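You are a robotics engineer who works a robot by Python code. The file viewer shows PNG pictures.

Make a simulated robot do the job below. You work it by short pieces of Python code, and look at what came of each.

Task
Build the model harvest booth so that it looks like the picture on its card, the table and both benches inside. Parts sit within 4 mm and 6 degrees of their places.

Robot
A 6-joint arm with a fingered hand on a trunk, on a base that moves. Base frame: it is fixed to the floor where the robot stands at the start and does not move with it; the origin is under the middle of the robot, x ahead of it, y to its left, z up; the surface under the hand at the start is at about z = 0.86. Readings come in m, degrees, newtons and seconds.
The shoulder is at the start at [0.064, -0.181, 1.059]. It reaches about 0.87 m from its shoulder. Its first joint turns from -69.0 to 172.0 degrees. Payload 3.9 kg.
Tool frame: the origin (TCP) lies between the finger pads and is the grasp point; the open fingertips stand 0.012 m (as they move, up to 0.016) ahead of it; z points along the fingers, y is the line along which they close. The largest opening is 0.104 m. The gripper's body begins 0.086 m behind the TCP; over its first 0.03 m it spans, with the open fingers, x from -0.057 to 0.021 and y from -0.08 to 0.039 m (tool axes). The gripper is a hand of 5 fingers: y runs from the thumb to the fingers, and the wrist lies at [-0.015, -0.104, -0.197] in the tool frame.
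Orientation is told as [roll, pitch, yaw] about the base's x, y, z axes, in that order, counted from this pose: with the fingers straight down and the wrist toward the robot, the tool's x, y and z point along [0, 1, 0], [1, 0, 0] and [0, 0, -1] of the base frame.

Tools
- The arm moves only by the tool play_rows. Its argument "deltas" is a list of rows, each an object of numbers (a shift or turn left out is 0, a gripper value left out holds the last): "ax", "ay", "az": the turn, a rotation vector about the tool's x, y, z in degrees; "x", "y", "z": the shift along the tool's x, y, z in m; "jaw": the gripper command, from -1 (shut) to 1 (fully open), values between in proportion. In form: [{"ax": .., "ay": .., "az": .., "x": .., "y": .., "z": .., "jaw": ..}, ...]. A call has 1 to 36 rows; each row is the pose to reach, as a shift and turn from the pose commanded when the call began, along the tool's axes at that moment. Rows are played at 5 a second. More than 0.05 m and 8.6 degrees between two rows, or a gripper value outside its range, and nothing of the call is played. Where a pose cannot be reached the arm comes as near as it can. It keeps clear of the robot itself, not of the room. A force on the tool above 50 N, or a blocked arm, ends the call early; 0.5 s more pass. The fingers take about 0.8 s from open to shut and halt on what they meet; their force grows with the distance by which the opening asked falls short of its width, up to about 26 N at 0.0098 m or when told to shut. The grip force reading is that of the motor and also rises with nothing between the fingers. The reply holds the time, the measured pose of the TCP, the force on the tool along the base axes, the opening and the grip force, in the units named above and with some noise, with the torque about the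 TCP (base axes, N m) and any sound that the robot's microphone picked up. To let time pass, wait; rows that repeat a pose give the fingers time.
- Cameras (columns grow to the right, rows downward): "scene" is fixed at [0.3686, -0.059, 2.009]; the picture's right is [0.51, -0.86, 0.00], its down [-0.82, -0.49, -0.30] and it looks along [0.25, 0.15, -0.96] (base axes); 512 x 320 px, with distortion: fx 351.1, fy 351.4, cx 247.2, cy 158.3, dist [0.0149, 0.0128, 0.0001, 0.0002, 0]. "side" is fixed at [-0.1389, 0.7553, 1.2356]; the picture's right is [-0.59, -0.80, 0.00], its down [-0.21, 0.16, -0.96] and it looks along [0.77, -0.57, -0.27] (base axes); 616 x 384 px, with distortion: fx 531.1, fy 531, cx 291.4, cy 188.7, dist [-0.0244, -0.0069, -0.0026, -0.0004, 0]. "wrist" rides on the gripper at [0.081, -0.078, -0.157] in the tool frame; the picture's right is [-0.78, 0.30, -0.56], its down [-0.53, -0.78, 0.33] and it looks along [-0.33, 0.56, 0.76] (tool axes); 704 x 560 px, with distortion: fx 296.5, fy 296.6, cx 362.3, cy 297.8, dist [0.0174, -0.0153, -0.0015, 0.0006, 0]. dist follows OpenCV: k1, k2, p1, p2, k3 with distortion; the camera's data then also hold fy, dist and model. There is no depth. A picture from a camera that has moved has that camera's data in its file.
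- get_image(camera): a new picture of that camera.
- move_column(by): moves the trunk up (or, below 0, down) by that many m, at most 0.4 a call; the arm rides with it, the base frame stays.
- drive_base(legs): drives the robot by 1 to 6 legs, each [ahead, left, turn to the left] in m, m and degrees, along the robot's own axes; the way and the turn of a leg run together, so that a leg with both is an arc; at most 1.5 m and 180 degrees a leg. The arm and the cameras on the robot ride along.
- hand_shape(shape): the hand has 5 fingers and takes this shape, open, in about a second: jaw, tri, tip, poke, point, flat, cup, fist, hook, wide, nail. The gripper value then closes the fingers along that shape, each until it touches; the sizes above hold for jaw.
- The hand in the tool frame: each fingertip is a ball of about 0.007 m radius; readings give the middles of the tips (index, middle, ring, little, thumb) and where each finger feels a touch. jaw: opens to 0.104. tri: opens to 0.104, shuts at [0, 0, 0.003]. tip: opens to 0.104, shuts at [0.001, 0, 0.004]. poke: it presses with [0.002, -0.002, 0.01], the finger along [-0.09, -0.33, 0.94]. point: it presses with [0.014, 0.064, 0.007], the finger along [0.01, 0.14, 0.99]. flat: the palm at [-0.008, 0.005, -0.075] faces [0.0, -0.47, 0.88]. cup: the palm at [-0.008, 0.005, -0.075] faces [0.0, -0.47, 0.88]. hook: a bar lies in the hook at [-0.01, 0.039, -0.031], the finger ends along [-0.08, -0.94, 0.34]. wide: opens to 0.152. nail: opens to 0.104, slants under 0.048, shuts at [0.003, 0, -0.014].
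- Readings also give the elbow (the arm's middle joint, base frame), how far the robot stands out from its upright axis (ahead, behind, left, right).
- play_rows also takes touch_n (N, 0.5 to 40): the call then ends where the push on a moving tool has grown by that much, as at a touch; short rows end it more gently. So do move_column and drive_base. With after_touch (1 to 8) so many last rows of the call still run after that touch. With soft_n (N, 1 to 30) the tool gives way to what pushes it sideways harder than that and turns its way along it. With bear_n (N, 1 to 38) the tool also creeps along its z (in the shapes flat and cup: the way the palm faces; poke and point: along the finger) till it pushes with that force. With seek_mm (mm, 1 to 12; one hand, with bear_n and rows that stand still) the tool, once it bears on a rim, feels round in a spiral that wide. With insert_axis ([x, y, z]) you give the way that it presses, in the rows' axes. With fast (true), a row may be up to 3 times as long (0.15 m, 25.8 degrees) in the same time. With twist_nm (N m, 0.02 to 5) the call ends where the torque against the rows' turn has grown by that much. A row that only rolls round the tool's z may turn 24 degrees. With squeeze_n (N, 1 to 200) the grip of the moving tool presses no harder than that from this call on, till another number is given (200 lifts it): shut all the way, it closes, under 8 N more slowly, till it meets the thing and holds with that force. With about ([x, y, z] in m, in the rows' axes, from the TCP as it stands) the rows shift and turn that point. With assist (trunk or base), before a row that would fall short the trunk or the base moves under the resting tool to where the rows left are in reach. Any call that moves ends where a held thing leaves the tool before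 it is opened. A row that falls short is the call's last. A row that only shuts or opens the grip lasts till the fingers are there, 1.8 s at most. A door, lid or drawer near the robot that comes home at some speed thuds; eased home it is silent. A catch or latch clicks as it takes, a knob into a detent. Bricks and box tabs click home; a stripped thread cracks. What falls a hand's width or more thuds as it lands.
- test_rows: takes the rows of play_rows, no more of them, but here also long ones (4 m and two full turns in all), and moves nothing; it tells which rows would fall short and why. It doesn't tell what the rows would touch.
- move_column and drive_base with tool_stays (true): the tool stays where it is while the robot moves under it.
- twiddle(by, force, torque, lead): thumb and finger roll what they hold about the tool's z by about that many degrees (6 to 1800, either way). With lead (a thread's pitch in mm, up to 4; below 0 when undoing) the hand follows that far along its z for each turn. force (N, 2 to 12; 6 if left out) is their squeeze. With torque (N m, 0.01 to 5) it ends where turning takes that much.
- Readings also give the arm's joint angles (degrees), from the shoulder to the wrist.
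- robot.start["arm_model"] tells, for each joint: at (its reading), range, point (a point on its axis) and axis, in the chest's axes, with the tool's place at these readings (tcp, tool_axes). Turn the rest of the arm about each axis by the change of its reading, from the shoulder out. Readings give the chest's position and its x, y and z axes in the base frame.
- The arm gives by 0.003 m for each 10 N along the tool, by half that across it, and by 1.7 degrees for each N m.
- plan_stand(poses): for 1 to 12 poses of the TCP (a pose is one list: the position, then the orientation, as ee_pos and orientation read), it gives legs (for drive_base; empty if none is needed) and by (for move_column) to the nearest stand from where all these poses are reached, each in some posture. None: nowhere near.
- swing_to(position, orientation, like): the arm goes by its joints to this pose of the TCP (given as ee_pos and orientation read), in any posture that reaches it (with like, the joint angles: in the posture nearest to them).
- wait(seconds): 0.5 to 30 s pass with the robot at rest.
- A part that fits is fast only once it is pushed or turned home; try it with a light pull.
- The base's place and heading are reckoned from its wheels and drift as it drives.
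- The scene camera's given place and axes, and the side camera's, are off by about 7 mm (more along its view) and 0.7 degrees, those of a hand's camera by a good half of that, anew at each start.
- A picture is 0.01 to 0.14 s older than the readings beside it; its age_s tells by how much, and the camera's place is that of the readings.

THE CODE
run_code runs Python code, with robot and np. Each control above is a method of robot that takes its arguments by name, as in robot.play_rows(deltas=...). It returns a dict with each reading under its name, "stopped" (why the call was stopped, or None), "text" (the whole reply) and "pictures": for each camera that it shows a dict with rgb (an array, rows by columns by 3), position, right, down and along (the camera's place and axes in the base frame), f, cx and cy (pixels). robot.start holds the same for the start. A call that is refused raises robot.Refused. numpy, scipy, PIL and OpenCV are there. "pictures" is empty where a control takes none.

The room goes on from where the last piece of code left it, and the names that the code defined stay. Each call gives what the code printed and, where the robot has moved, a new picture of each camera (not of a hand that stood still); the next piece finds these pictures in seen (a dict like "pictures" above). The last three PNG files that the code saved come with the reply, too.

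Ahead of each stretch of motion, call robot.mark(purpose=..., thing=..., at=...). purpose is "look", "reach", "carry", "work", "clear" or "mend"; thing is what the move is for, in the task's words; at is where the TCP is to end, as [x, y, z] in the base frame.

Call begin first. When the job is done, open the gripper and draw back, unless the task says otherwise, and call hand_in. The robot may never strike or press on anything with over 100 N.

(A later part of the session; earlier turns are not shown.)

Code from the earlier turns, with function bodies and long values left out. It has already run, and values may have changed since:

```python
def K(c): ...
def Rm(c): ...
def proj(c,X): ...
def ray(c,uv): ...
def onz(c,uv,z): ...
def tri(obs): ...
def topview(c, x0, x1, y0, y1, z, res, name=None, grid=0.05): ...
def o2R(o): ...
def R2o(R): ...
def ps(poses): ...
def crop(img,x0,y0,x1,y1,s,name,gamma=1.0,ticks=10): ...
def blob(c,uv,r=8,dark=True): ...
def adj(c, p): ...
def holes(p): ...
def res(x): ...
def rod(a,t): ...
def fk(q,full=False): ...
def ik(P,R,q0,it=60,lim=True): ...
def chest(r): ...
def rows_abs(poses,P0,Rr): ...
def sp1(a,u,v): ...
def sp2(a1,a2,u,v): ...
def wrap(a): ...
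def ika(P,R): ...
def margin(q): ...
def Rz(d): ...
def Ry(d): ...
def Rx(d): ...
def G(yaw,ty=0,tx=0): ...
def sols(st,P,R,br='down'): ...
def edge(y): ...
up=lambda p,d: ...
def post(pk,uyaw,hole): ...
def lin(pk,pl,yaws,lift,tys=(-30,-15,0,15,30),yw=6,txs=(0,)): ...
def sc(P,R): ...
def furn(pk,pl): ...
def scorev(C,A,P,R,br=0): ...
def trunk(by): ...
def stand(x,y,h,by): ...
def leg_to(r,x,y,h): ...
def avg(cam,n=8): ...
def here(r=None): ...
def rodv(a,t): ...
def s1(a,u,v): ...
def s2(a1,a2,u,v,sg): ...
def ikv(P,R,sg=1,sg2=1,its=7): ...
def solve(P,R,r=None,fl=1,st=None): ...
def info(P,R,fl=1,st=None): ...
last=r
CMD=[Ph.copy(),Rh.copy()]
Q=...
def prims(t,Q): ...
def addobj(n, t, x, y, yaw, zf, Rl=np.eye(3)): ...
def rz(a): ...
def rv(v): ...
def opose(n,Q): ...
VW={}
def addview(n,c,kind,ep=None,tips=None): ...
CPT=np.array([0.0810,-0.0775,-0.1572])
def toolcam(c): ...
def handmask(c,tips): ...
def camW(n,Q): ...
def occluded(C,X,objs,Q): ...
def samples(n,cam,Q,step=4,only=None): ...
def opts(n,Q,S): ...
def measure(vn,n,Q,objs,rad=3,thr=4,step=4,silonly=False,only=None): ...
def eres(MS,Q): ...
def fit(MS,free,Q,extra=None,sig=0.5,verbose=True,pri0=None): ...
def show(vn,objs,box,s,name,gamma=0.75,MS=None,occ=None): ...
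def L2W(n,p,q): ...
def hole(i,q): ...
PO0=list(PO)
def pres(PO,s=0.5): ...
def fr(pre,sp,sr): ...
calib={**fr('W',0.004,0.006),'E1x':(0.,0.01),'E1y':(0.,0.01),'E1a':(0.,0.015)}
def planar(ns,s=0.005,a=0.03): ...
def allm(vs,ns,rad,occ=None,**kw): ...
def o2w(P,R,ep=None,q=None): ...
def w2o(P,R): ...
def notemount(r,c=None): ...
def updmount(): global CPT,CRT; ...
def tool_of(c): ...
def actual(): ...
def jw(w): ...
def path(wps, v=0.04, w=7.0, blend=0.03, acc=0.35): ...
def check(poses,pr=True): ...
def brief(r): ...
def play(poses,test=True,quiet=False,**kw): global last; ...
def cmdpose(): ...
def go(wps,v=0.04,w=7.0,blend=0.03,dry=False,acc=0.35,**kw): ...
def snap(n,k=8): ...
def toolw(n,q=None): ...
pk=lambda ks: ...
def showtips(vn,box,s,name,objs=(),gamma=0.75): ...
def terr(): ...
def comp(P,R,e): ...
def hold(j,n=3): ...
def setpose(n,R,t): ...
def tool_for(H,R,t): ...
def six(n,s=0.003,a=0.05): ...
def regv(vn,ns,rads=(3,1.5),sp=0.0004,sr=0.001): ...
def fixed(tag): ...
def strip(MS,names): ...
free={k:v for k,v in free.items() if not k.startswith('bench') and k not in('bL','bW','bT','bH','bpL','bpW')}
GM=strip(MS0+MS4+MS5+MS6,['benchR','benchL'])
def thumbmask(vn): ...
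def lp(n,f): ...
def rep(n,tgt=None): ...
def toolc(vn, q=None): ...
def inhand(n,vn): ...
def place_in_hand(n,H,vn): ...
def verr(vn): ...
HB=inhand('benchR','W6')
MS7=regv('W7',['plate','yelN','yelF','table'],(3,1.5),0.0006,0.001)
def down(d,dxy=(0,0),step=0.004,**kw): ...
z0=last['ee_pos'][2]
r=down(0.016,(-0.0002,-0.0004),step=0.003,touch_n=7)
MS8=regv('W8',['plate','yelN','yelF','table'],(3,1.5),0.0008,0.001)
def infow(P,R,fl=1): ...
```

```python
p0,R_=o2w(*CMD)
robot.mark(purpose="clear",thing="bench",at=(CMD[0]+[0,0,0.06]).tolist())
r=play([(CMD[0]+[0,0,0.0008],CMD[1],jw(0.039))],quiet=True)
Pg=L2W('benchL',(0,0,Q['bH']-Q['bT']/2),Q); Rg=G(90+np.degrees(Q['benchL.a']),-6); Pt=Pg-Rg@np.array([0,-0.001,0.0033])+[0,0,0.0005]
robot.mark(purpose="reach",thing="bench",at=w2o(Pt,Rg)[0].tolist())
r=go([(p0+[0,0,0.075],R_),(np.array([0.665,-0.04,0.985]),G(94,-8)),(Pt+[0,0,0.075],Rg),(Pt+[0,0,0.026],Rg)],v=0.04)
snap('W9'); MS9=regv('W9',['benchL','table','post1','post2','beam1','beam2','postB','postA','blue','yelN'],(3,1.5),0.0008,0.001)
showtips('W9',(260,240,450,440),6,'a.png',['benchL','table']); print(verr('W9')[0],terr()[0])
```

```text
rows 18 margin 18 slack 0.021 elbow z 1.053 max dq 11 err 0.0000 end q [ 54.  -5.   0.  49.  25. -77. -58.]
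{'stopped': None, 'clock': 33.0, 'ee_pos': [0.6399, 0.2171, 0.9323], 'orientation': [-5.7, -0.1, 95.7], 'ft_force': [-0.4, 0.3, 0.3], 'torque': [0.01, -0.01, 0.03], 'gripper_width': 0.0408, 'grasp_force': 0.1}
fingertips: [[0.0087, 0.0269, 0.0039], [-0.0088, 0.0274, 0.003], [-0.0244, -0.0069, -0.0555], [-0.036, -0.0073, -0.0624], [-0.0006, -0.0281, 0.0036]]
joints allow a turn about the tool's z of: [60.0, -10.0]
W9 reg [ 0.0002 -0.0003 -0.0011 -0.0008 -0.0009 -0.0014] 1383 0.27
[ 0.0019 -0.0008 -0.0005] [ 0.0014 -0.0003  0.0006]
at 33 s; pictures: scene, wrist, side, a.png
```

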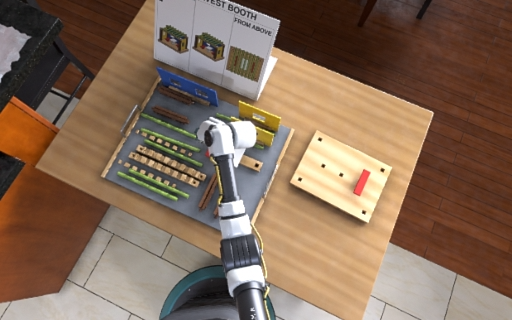

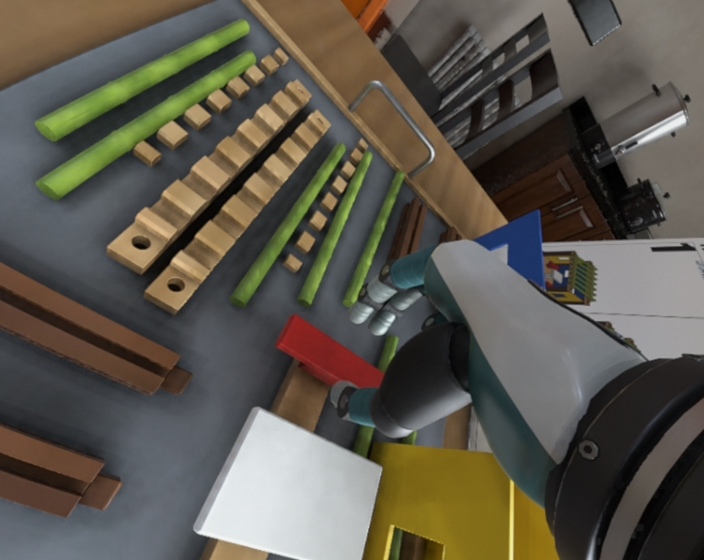

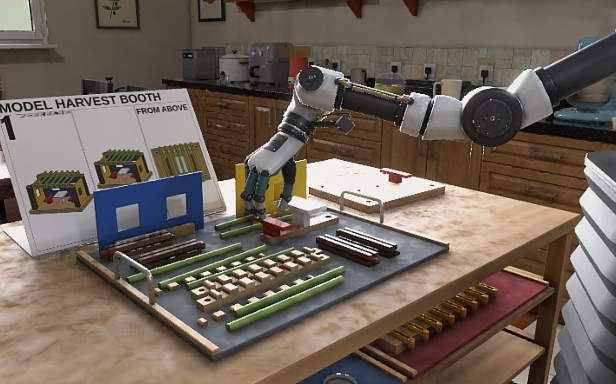

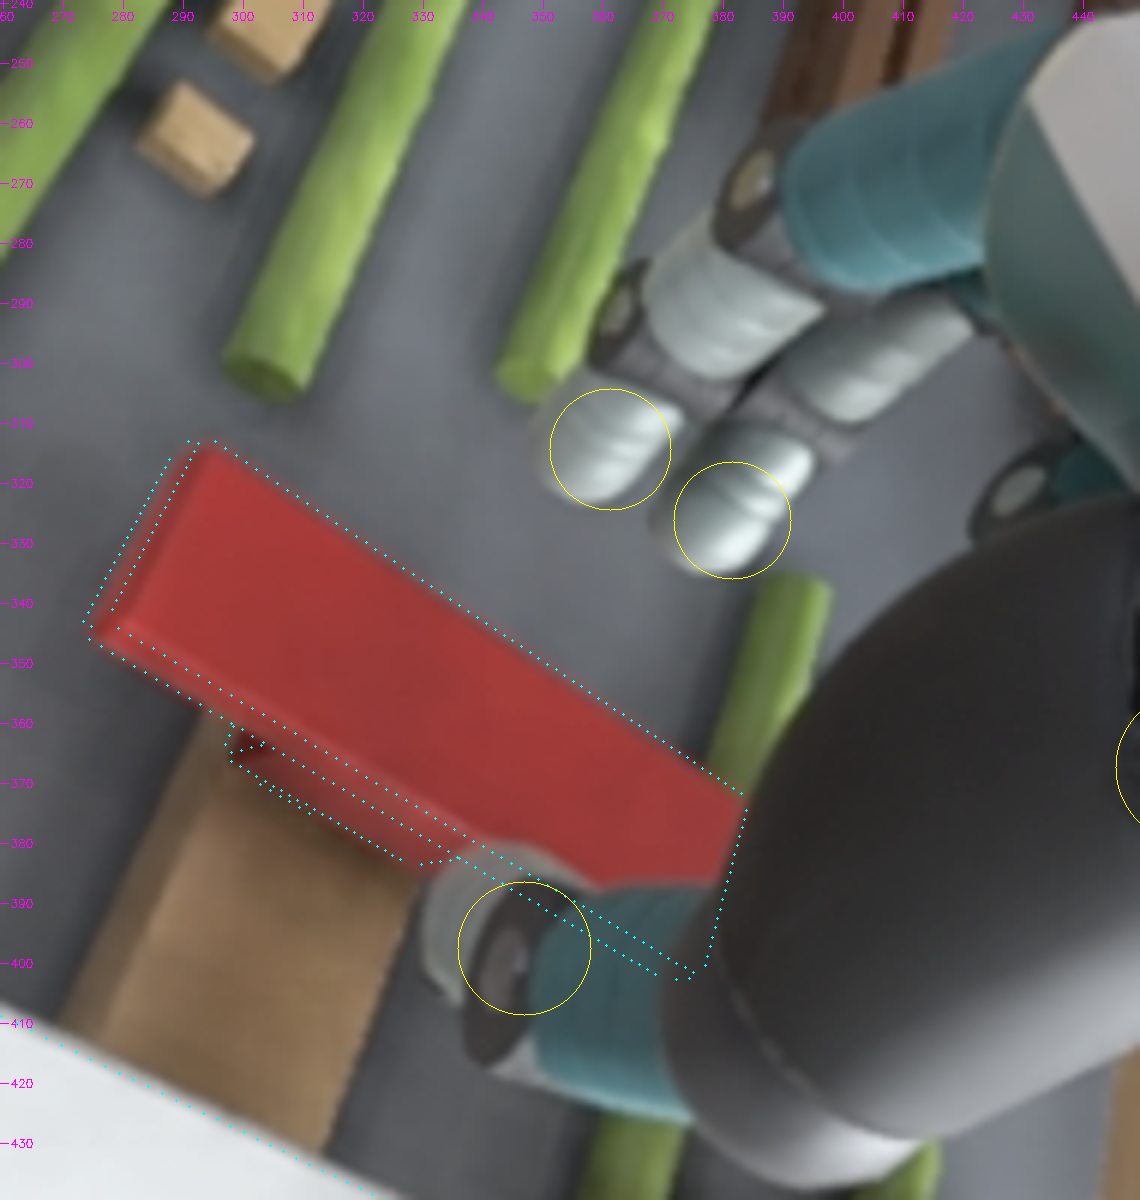

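```python
GM=GM+MS7+MS8+strip(MS9,['benchL'])
for v in('W7','W8','W9'): free.update(fr(v+':',0.0005,0.001))
for v in('W0','W1','W2','W3','W4','W5','W6'): free.update(fr(v+':',0.0005,0.001))
sd=fit(GM,free,Q,pres(PO0,0.3)); pk(list(calib)+['zt','zp','zr','plate.x','plate.y','plate.a'])
for v in('W0','W1','W2','W3','W4','W5','W6','W7','W8','W9'): print(v,np.array([Q['%s:%d'%(v,i)] for i in range(6)]),np.median(np.abs(np.concatenate(eres([m for m in GM if m['v']==v],Q)))).round(2))
setpose('benchR',rz(Q['plate.a']),hole(6,Q))
for rad in (2.5,1.5):
    M_=allm(['W9','W4','W3','W2'],['benchL'],rad,step=2); fit(M_,{**planar(['benchL']),'benchL.z':.001},Q)
rep('benchL')
Pg=L2W('benchL',(0,0,Q['bH']-Q['bT']/2),Q); Rg=G(90+np.degrees(Q['benchL.a']),-6); Pt=Pg-Rg@np.array([0,-0.001,0.0033])+[0,0,0.0005]
r=go([comp(Pt,Rg,verr('W9'))],v=0.015)
r=play(hold(-1,1),squeeze_n=12)
snap('W10')
```

```text
n 11973 med|e| 0.2 extra rms 0.47
{'W0': -0.0019, 'W1': -0.0006, 'W2': 0.0006, 'W3': 0.0018, 'W4': 0.0054, 'W5': 0.0059, 'E1x': 0.0012, 'E1y': 0.0076, 'E1a': 0.0124, 'zt': 0.865, 'zp': 0.8766, 'zr': 0.8784, 'plate.x': 0.7729, 'plate.y': -0.1924, 'plate.a': 0.0344}
W0 [-0.0002  0.0001  0.0002 -0.0004  0.0004  0.0006] 0.14
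W1 [ 0.0001 -0.0001  0.     -0.0001  0.0002 -0.0002] 0.26
W2 [0.0001 0.0001 0.     0.0003 0.0005 0.0008] 0.32
W3 [ 0.0003 -0.0002  0.0007  0.0003 -0.0006 -0.0002] 0.14
W4 [ 0.0002  0.0001 -0.0003  0.0015 -0.001   0.0005] 0.17
W5 [-0.0011  0.0002  0.0008  0.0016  0.0007  0.0002] 0.18
W6 [-0.0005  0.0003  0.     -0.0005  0.0013  0.0006] 0.18
W7 [ 0.0008 -0.     -0.0001 -0.      0.0003 -0.0006] 0.14
W8 [-0.0001 -0.0001 -0.0008 -0.0014  0.0001 -0.0005] 0.15
W9 [ 0.0003 -0.0004 -0.0007 -0.0003 -0.0004 -0.001 ] 0.21
n 525 med|e| 0.362 extra rms None
n 509 med|e| 0.327 extra rms None
benchL [0.641  0.2231 0.8783] [0.   0.   6.07]
rows 4 margin 18 slack 0.030 elbow z 1.115 max dq 1 err 0.0000 end q [ 53.  -5.   0.  46.  25. -74. -60.]
{'stopped': None, 'clock': 34.1, 'ee_pos': [0.6399, 0.2167, 0.9055], 'orientation': [-6.0, 0.1, 95.2], 'ft_force': [-0.2, -0.8, -0.3], 'torque': [-0.01, 0.0, 0.04], 'gripper_width': 0.0408, 'grasp_force': 0.0}
fingertips: [[0.0087, 0.0269, 0.0039], [-0.0088, 0.0274, 0.003], [-0.0244, -0.0069, -0.0555], [-0.036, -0.0073, -0.0624], [-0.0006, -0.0281, 0.0036]]
joints allow a turn about the tool's z of: [60.0, -10.0]
{'stopped': None, 'clock': 36.2, 'ee_pos': [0.6399, 0.2172, 0.9055], 'orientation': [-6.1, 0.2, 95.2], 'ft_force': [0.1, -1.7, -0.4], 'torque': [-0.06, 0.01, -0.04], 'gripper_width': 0.017, 'grasp_force': 12.1}
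mean force: [0.15, -0.25, 0.1]
fingertips: [[0.0095, 0.0141, 0.0047], [-0.008, 0.0148, 0.003], [-0.0255, -0.0061, -0.0648], [-0.0363, -0.0065, -0.0691], [0.0, -0.0185, 0.0026]]
touch: [[0.0087, 0.0082, 0.0047], [-0.0089, 0.0105, 0.0029], -, -, [0.0005, -0.0141, 0.0032]]
joints allow a turn about the tool's z of: [60.0, -10.0]
at 36 s; pictures: scene, wrist, side
```

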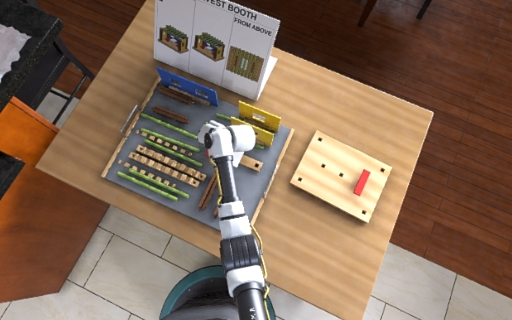

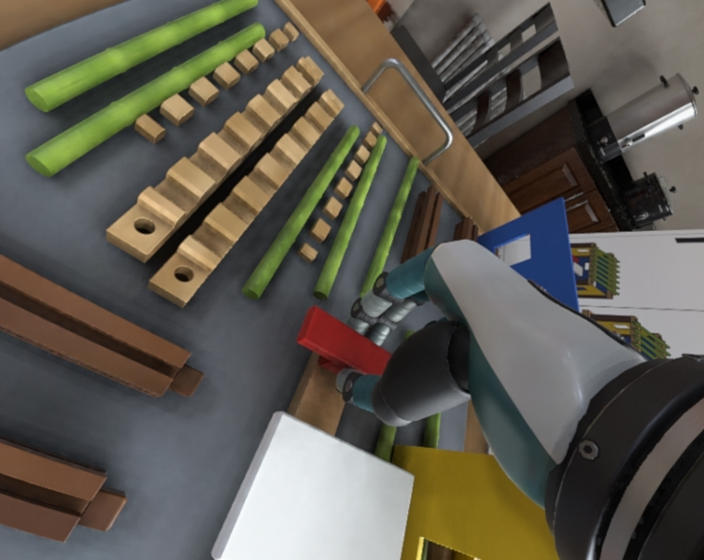

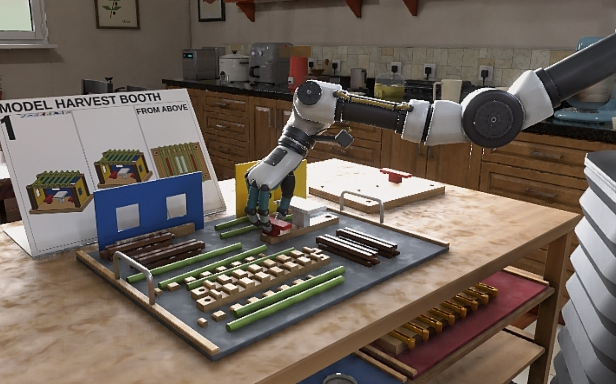

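```python
MS10=regv('W10',['table','post1','post2','beam1','beam2','postB','postA','blue','yelN'],(3,1.5),0.0008,0.001)
HB=inhand('benchL','W10'); Rpl=rz(Q['plate.a']); Pp,Rp=tool_for(HB,Rpl,hole(4,Q)); p0,R0_=o2w(*CMD)
robot.mark(purpose="carry",thing="bench",at=w2o(Pp,Rp)[0].tolist())
ps_=path([(*w2o(p0+[0,0,0.016],R0_),None)],v=0.008)[:-1]
sv=[CMD[0].copy(),CMD[1].copy()]; CMD[0],CMD[1]=ps_[-1][0],ps_[-1][1]
ps_+=go([(p0+[0,0,0.08],R0_),(np.array([0.665,-0.02,0.985]),R0_),(Pp+[0,0,0.07],Rp),(Pp+[0,0,0.022],Rp)],v=0.035,dry=True)
CMD[0],CMD[1]=sv; r=play(ps_)
snap('W11'); fixed('11'); VW['W11']['mask']=thumbmask('W11')
MS11=regv('W11',['plate','yelN','yelF','table'],(3,1.5),0.0008,0.001); place_in_hand('benchL',HB,'W11'); rep('benchL')
showtips('W11',(280,280,410,410),8,'a.png',['benchL','plate'])
```

```text
W10 reg [-0.      0.0003  0.0006  0.0007 -0.     -0.0005] 1413 0.22
rows 17 margin 17 slack 0.038 elbow z 1.058 max dq 9 err 0.0000 end q [ 46.  35.   0.  52.  59. -87. -75.]
{'stopped': None, 'clock': 40.7, 'ee_pos': [0.7673, -0.1329, 0.9267], 'orientation': [-5.7, 0.3, 91.3], 'ft_force': [-0.1, 0.2, -0.7], 'torque': [0.0, 0.01, 0.02], 'gripper_width': 0.0167, 'grasp_force': 12.5}
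fingertips: [[0.0095, 0.0141, 0.0047], [-0.0094, 0.0155, 0.0039], [-0.0244, -0.0043, -0.0646], [-0.0364, -0.0044, -0.0707], [0.0001, -0.0186, 0.0033]]
touch: [[0.0082, 0.0104, 0.0036], [-0.009, 0.0099, 0.0033], -, -, [0.001, -0.0141, 0.0036]]
joints allow a turn about the tool's z of: [180.0, -10.0]
W11 reg [ 0.0006 -0.0001  0.0001  0.0018  0.0009  0.0011] 449 0.16
benchL [ 0.7729 -0.1264  0.898 ] [0.04 0.12 2.29]
at 41 s; pictures: scene, wrist, side, a.png
```

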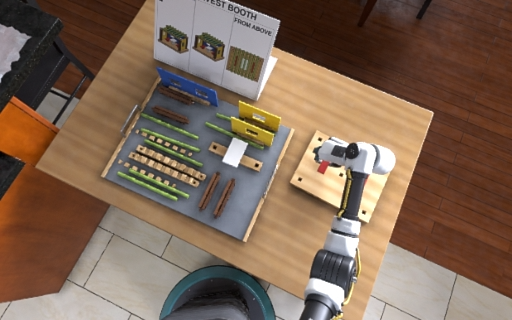

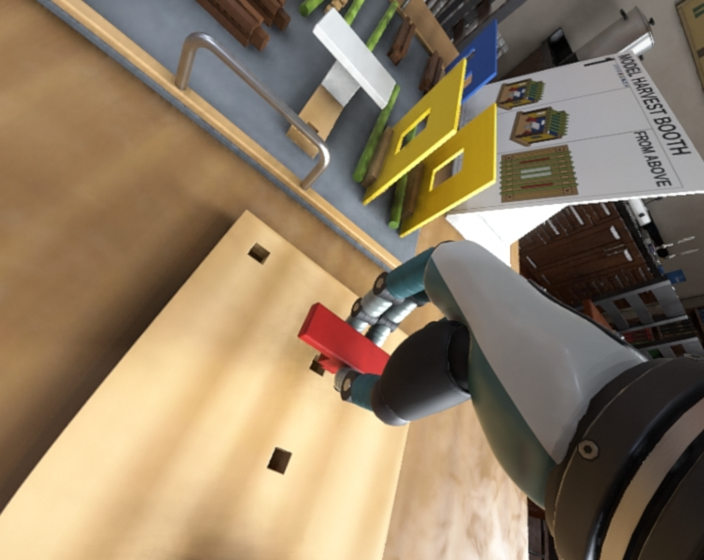

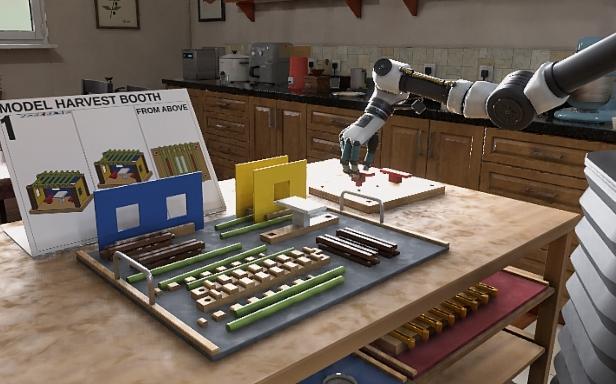

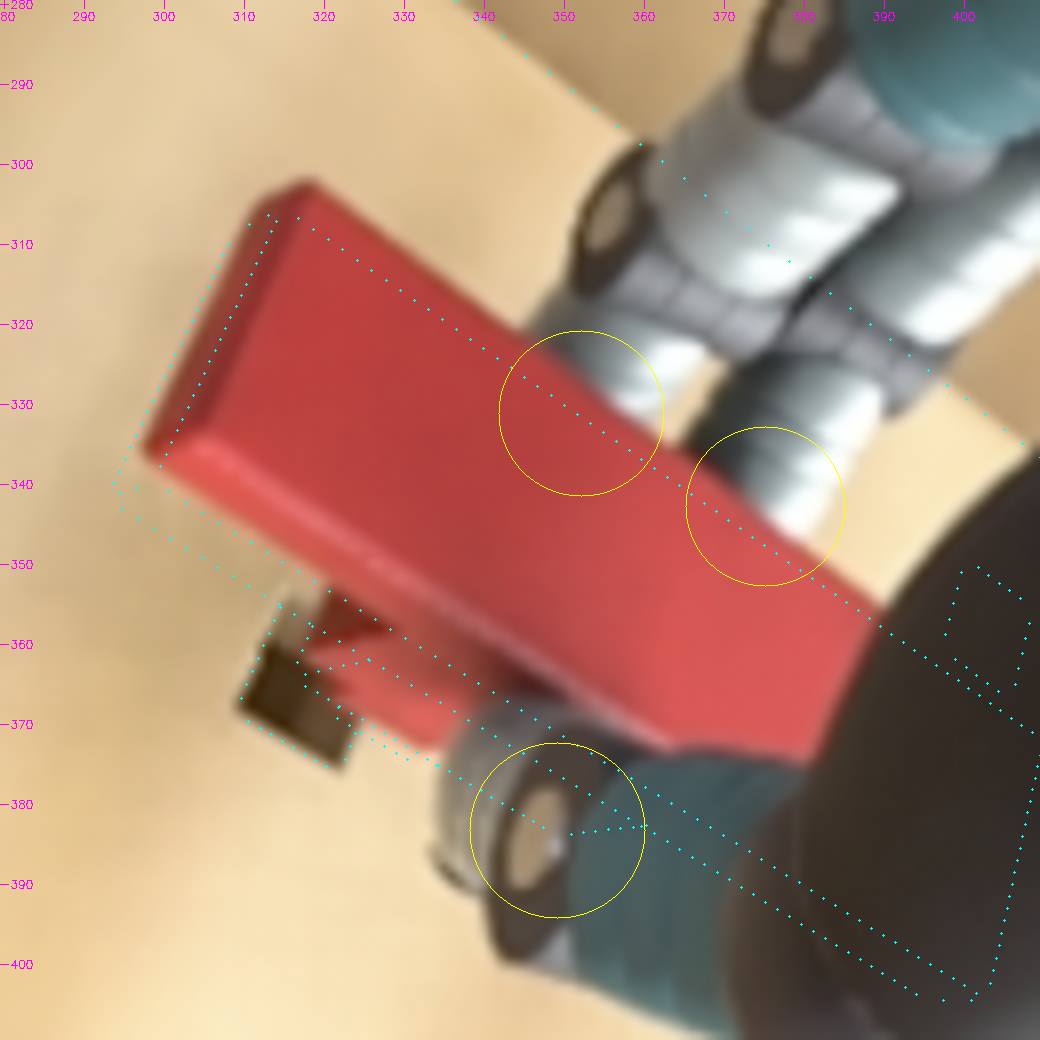

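```python
def furnpts(vn,n,uv):
    k=n[0]; F=[lambda q:(-q[k+'L'],q[k+'W'],q[k+'H']),lambda q:(-q[k+'L'],q[k+'W'],q[k+'H']-q[k+'T']),lambda q:(-q[k+'L'],-q[k+'W'],q[k+'H']-q[k+'T']),lambda q:(-q[k+'L'],-q[k+'W'],q[k+'H']),
      lambda q:(-q[k+'pL'],-q[k+'pW'],0),lambda q:(-q['ten'],-q['ten'],-q['tenL']),lambda q:(q['ten'],-q['ten'],-q['tenL'])]
    return [(vn,lp(n,f),np.array(u)) for f,u in zip(F,uv) if u is not None]
n='benchL'; PB=furnpts('W11',n,[(318.3,301.5),(311.8,304.7),(297,336.3),(304,333.3),(317.3,362),(320,366.8),(333,373.5)])
fit([],six(n),Q,pres(PB,0.3)); rep(n)
for rad in (1.5,1.2):
    M_=allm(['W11'],[n],rad,step=2)+allm(['S11','D11'],[n],1,step=2,silonly=True)
    for m in M_:
        if m['v']!='W11': m['w']*=0.3
    sd=fit(M_,six(n),Q,pres(PB,0.3)); rep(n)
HB=inhand(n,'W11'); print(HB,hole(4,Q),L2W(n,(0,0,-Q['tenL']),Q))
showtips('W11',(280,280,410,410),8,'a.png',['benchL','plate']); show('D11',['benchL','benchR','plate'],(335,140,415,200),12,'b.png')
```

```text
n 0 med|e| None extra rms 1.15
benchL [ 0.7733 -0.1244  0.897 ] [-3.97  1.4   1.57]
n 154 med|e| 0.351 extra rms 1.35
benchL [ 0.7731 -0.1245  0.897 ] [-3.9   1.37  1.51]
n 129 med|e| 0.241 extra rms 1.38
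benchL [ 0.7731 -0.1245  0.897 ] [-3.86  1.32  1.49]
(array([[-0.9921, -0.0017, -0.1257],
       [-0.0097,  0.998 ,  0.0632],
       [ 0.1254,  0.0639, -0.99  ]]), array([0.002 , 0.0005, 0.0285])) [ 0.7706 -0.1265  0.8766] [ 0.7729 -0.1252  0.8865]
at 41 s; pictures: a.png, b.png
```

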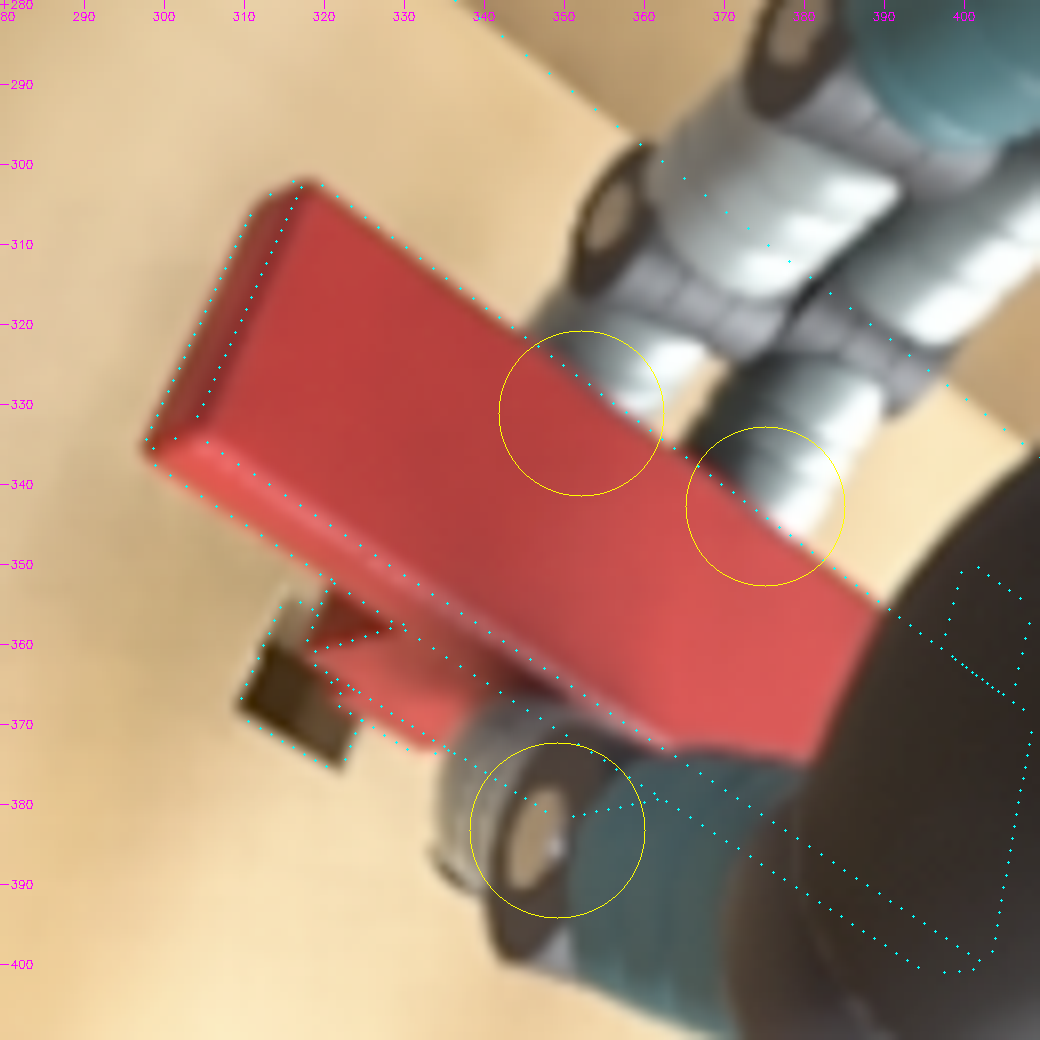

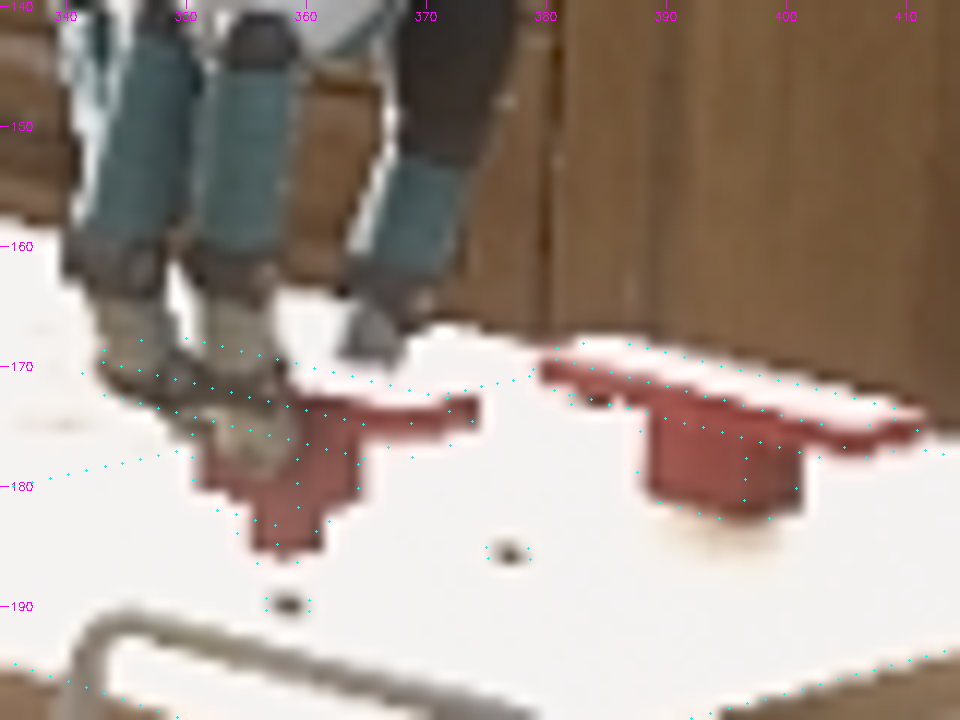

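```python
rayT=-CPT/np.linalg.norm(CPT)
HB=(HB[0],HB[1]-0.0013*rayT)
Pp,Rp=tool_for(HB,Rpl,hole(4,Q)+[0,0,Q['tenL']+0.003])
r=go([comp(Pp,Rp,verr('W11'))],v=0.01,w=3)
snap('W12'); fixed('12'); VW['W12']['mask']=thumbmask('W12'); place_in_hand('benchL',HB,'W12')
MS12=regv('W12',['plate','yelN','yelF','table'],(3,1.5),0.0008,0.001); place_in_hand('benchL',HB,'W12'); rep('benchL'); print(hole(4,Q))
showtips('W12',(285,290,385,390),10,'a.png',['benchL','plate']); show('D12',['benchL','benchR','plate'],(335,150,415,200),12,'b.png')
```

```text
rows 3 margin 29 slack 0.040 elbow z 1.118 max dq 3 err 0.0000 end q [ 43.  37.   0.  53.  65. -84. -78.]
{'stopped': None, 'clock': 41.8, 'ee_pos': [0.7658, -0.1362, 0.9181], 'orientation': [-7.5, -3.8, 91.2], 'ft_force': [0.2, 0.7, 0.3], 'torque': [-0.02, -0.01, 0.0], 'gripper_width': 0.0167, 'grasp_force': 12.2}
fingertips: [[0.0095, 0.0141, 0.0047], [-0.0094, 0.0155, 0.0039], [-0.0244, -0.0043, -0.0646], [-0.0364, -0.0044, -0.0707], [0.0001, -0.0186, 0.0033]]
touch: [[0.0091, 0.0109, 0.003], [-0.0094, 0.0105, 0.0031], -, -, [0.0004, -0.0144, 0.0028]]
joints allow a turn about the tool's z of: [190.0, -10.0]
W12 reg [ 0.0007  0.     -0.0008  0.0009  0.0007 -0.0016] 438 0.16
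benchL [ 0.7705 -0.1265  0.8905] [ 0.21 -0.24  1.52]
[ 0.7706 -0.1265  0.8766]
at 42 s; pictures: scene, wrist, side, a.png, b.png
```

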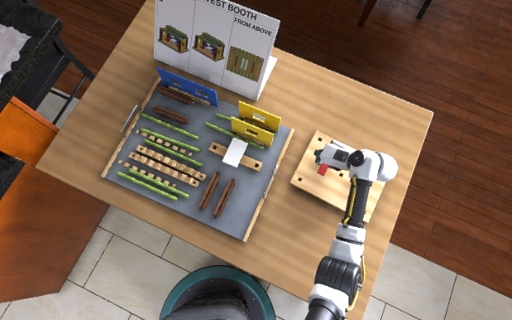

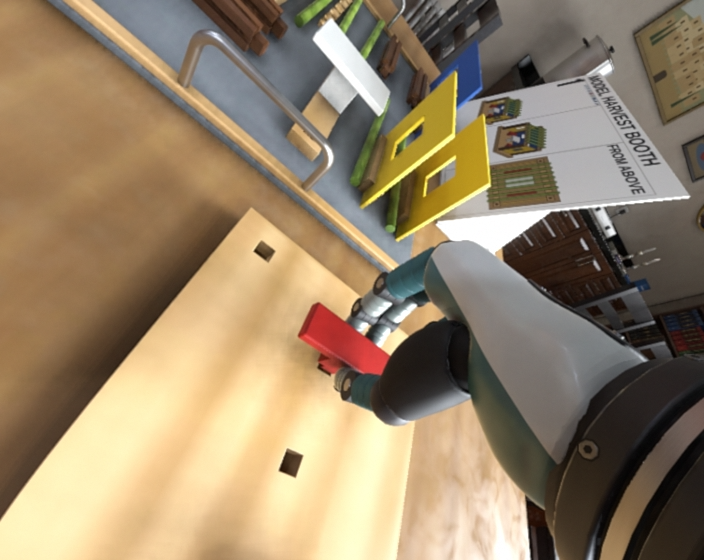

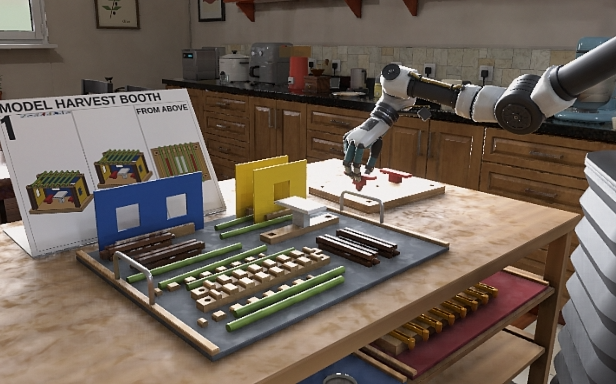

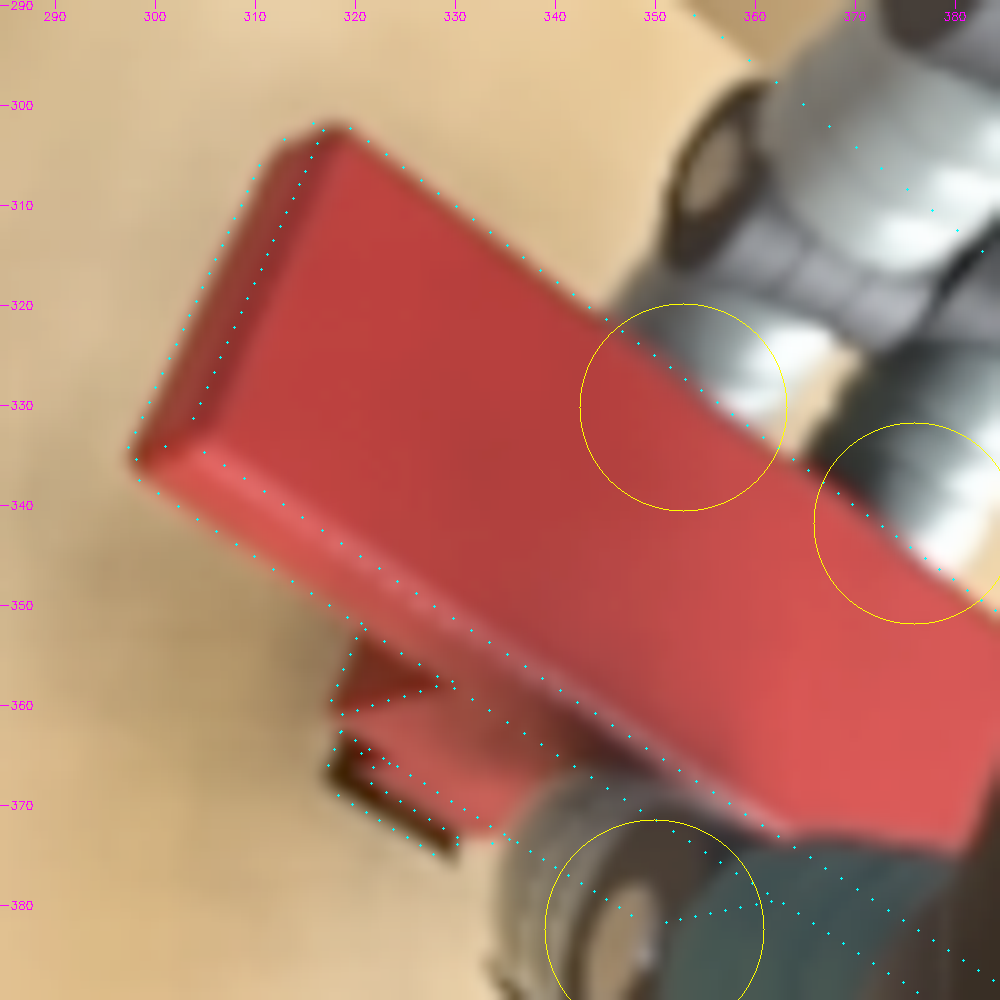

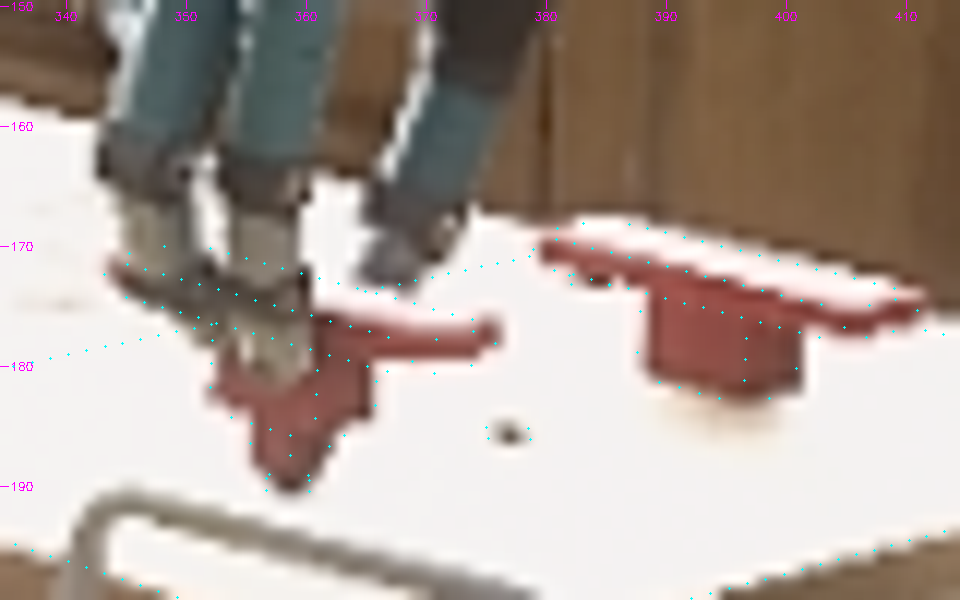

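```python
z0=last['ee_pos'][2]
r=down(0.0165,step=0.003,touch_n=5)
print(z0-r['ee_pos'][2])
snap('W13'); VW['W13']['mask']=thumbmask('W13'); place_in_hand('benchL',HB,'W13')
MS13=regv('W13',['plate','yelN','yelF','table'],(3,1.5),0.0008,0.001); place_in_hand('benchL',HB,'W13')
for rad in (3,2,1.5):
    M_=allm(['W13'],['benchL'],rad,step=2,only=(0,1)); fit(M_,six('benchL',0.001,0.02),Q)
rep('benchL'); print(hole(4,Q))
showtips('W13',(285,290,385,390),8,'a.png',['benchL','plate'])
```

```text
{'stopped': None, 'clock': 43.5, 'ee_pos': [0.7643, -0.1356, 0.9025], 'orientation': [-7.5, -3.8, 91.2], 'ft_force': [-1.2, -0.7, 3.6], 'torque': [-0.01, -0.02, -0.02], 'gripper_width': 0.0166, 'grasp_force': 11.8}
fingertips: [[0.0095, 0.0141, 0.0047], [-0.0096, 0.0152, 0.004], [-0.0244, -0.0043, -0.0646], [-0.0364, -0.0044, -0.0707], [-0.0002, -0.0187, 0.0027]]
touch: [[0.0088, 0.0103, 0.0025], [-0.0099, 0.0101, 0.0032], -, -, [0.0006, -0.0145, 0.0019]]
joints allow a turn about the tool's z of: [190.0, -10.0]
0.015600000000000058
W13 reg [ 0.0011  0.0006  0.0001  0.0015 -0.0003  0.0009] 443 0.16
n 114 med|e| 0.171 extra rms None
n 112 med|e| 0.166 extra rms None
n 106 med|e| 0.152 extra rms None
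benchL [ 0.7711 -0.126   0.876 ] [-0.43  0.05  1.49]
[ 0.7706 -0.1265  0.8766]
at 44 s; pictures: scene, wrist, side, a.png
```

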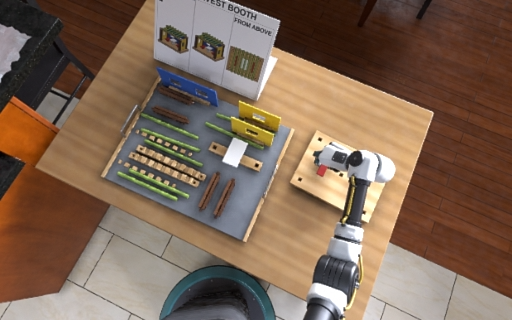

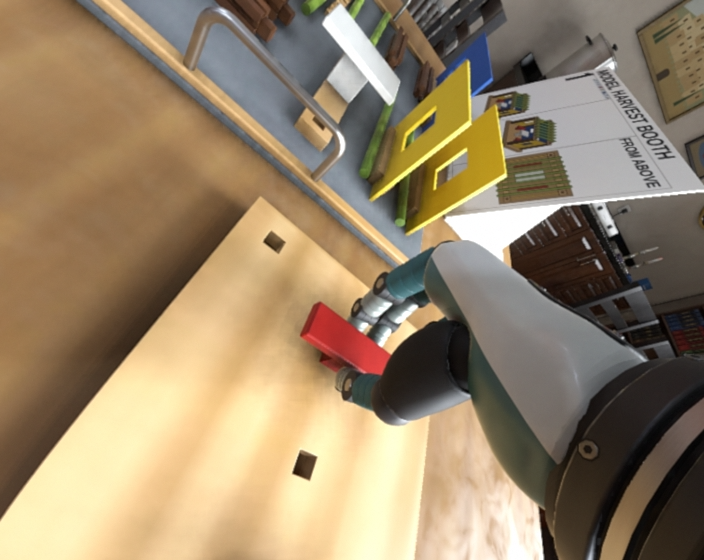

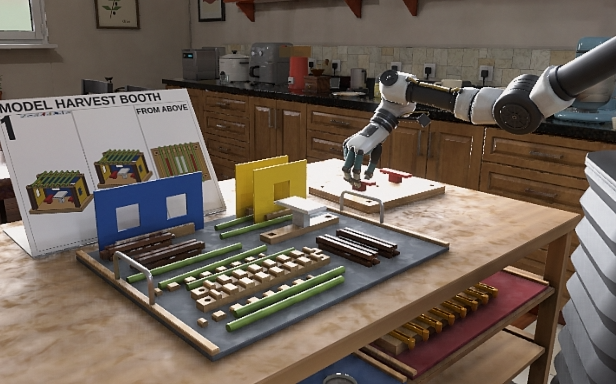

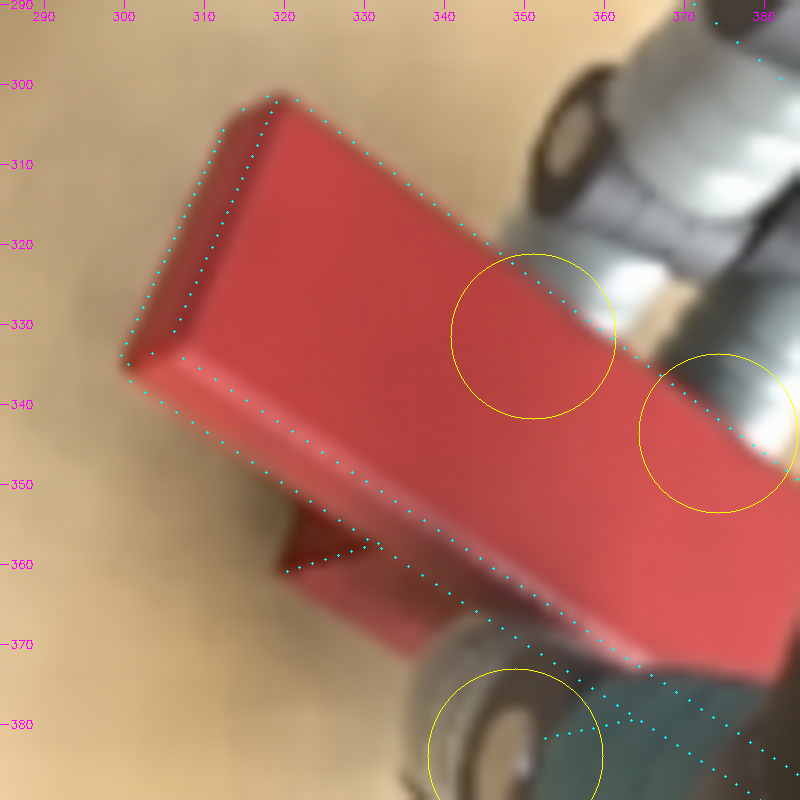

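```python
setpose('benchL',rz(Q['plate.a']),hole(4,Q)); p0,R_=o2w(*CMD)
robot.mark(purpose="clear",thing="bench",at=(CMD[0]+[0,0,0.06]).tolist())
r=play([(CMD[0]+[0,0,0.001],CMD[1],jw(0.039))],quiet=True)
Pg=L2W('table',(0,0,Q['tH']-Q['tT']/2),Q); Rg=G(90+np.degrees(Q['table.a']),-6); Pt=Pg-Rg@np.array([0,-0.001,0.0033])+[0,0,0.0003]
robot.mark(purpose="reach",thing="table",at=w2o(Pt,Rg)[0].tolist())
r=go([(p0+[0,0,0.075],R_,jw(0.042)),(np.array([0.665,-0.02,0.985]),G(94,-6),jw(0.066)),(Pt+[0,0,0.06],Rg),(Pt+[0,0,0.024],Rg)],v=0.04)
snap('W14'); MS14=regv('W14',['table','post1','post2','beam1','beam2','postB','postA','blue','yelN'],(3,1.5),0.0008,0.001)
for rad in (2.5,1.5):
    M_=allm(['W14','W9','W10','W11','W12','W13','W4','W3'],['table'],rad,step=3); fit(M_,{**planar(['table']),'table.z':.001,'tL':.001,'tW':.001,'tT':.001,'tpL':.001,'tpW':.001},Q)
rep('table'); pk(['tL','tW','tT','tpL','tpW','tH'])
showtips('W14',(240,240,450,450),5,'a.png',['table']); print(verr('W14')[0],terr()[0])
```

```text
rows 13 margin 17 slack 0.042 elbow z 1.057 max dq 10 err 0.0000 end q [ 46.   3.   0.  69.  31. -89. -56.]
{'stopped': None, 'clock': 47.4, 'ee_pos': [0.6504, 0.1397, 0.9482], 'orientation': [-6.0, -0.1, 95.4], 'ft_force': [0.3, 0.0, -0.1], 'torque': [0.0, -0.03, 0.01], 'gripper_width': 0.0665, 'grasp_force': 0.1}
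fingertips: [[0.0097, 0.0399, 0.0043], [-0.0092, 0.0393, 0.0043], [-0.0251, -0.0068, -0.0553], [-0.0355, -0.0082, -0.0615], [0.0002, -0.0405, 0.0032]]
joints allow a turn about the tool's z of: [80.0, -30.0]
W14 reg [ 0.0003 -0.0001 -0.001  -0.0006  0.     -0.0015] 1598 0.17
n 1152 med|e| 0.161 extra rms None
n 1064 med|e| 0.141 extra rms None
table [0.6501 0.1462 0.8784] [0.   0.   6.27]
{'tL': 0.0447, 'tW': 0.0257, 'tT': 0.0073, 'tpL': 0.016, 'tpW': 0.0092, 'tH': 0.0451}
[ 0.0022 -0.0007  0.0003] [ 0.0018 -0.0004  0.0014]
at 47 s; pictures: scene, wrist, side, a.png
```

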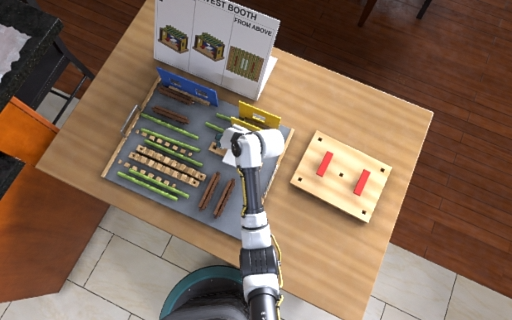

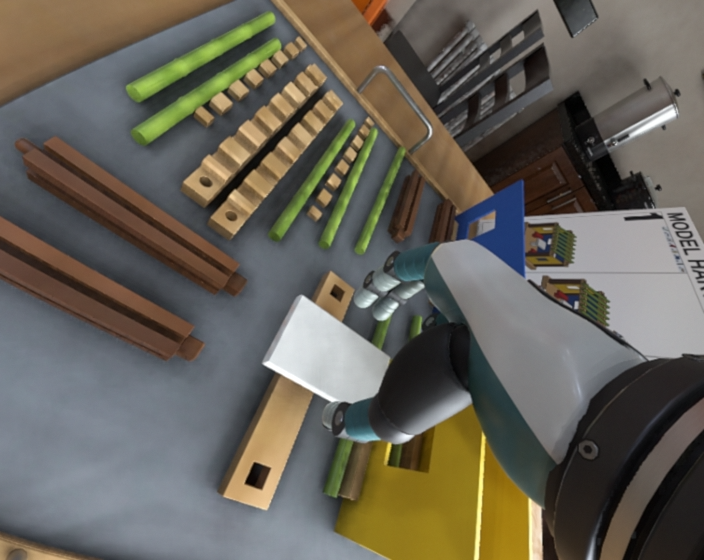

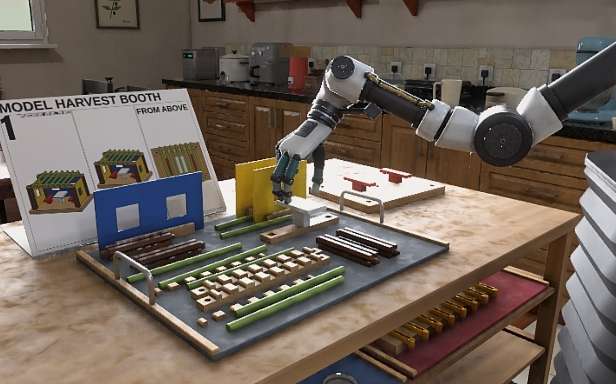

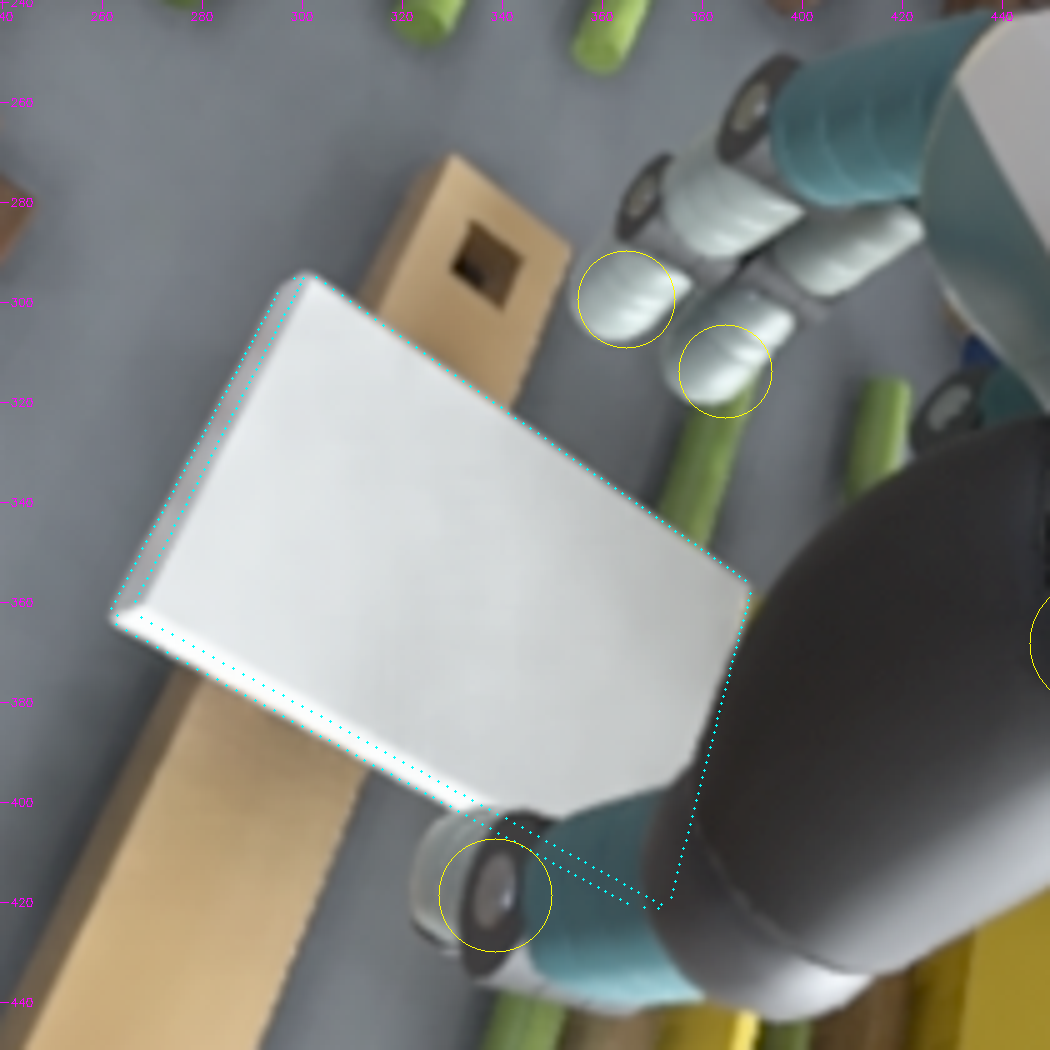

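```python
Pg=L2W('table',(0,0,Q['tH']-Q['tT']/2),Q); Rg=G(90+np.degrees(Q['table.a']),-6); Pt=Pg-Rg@np.array([0,-0.0007,0.0036])+[0,0,0.0005]
r=go([comp(Pt,Rg,verr('W14'))],v=0.015)
r=play(hold(-1,1),squeeze_n=12)
snap('W15')
MS15=regv('W15',['post1','post2','beam1','beam2','postB','postA','blue','yelN'],(3,1.5),0.0008,0.001)
showtips('W15',(260,250,450,440),5,'a.png',['table']); print(inhand('table','W15'))
```

```text
rows 4 margin 26 slack 0.075 elbow z 1.071 max dq 1 err 0.0000 end q [ 44.   3.   0.  67.  31. -86. -58.]
{'stopped': None, 'clock': 48.6, 'ee_pos': [0.6479, 0.1423, 0.9226], 'orientation': [-5.8, 0.1, 95.9], 'ft_force': [-0.1, 0.0, 0.7], 'torque': [0.06, -0.01, -0.03], 'gripper_width': 0.0665, 'grasp_force': 0.0}
fingertips: [[0.0097, 0.0399, 0.0043], [-0.0092, 0.0393, 0.0043], [-0.0251, -0.0068, -0.0553], [-0.0355, -0.0082, -0.0615], [0.0002, -0.0405, 0.0032]]
joints allow a turn about the tool's z of: [80.0, -30.0]
{'stopped': None, 'clock': 50.1, 'ee_pos': [0.6476, 0.1424, 0.9226], 'orientation': [-5.8, 0.0, 95.9], 'ft_force': [-0.6, 0.6, 1.1], 'torque': [0.02, 0.03, 0.0], 'gripper_width': 0.0448, 'grasp_force': 11.5}
mean force: [0.01, 0.02, 0.0]
fingertips: [[0.0084, 0.0293, 0.0038], [-0.0079, 0.0296, 0.0039], [-0.0245, -0.0066, -0.06], [-0.0359, -0.008, -0.0663], [0.0009, -0.0326, 0.0031]]
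touch: [[0.0092, 0.0241, 0.0035], [-0.0072, 0.0243, 0.0042], -, -, [0.0003, -0.0283, 0.002]]
joints allow a turn about the tool's z of: [80.0, -30.0]
W15 reg [ 0.0008 -0.0003 -0.001  -0.0002  0.0014 -0.0005] 1551 0.16
(array([[-0.9945, -0.0044, -0.1044],
       [-0.0045,  1.    ,  0.0008],
       [ 0.1044,  0.0013, -0.9945]]), array([ 0.0037, -0.0013,  0.0453]))
at 50 s; pictures: scene, wrist, side, a.png
```

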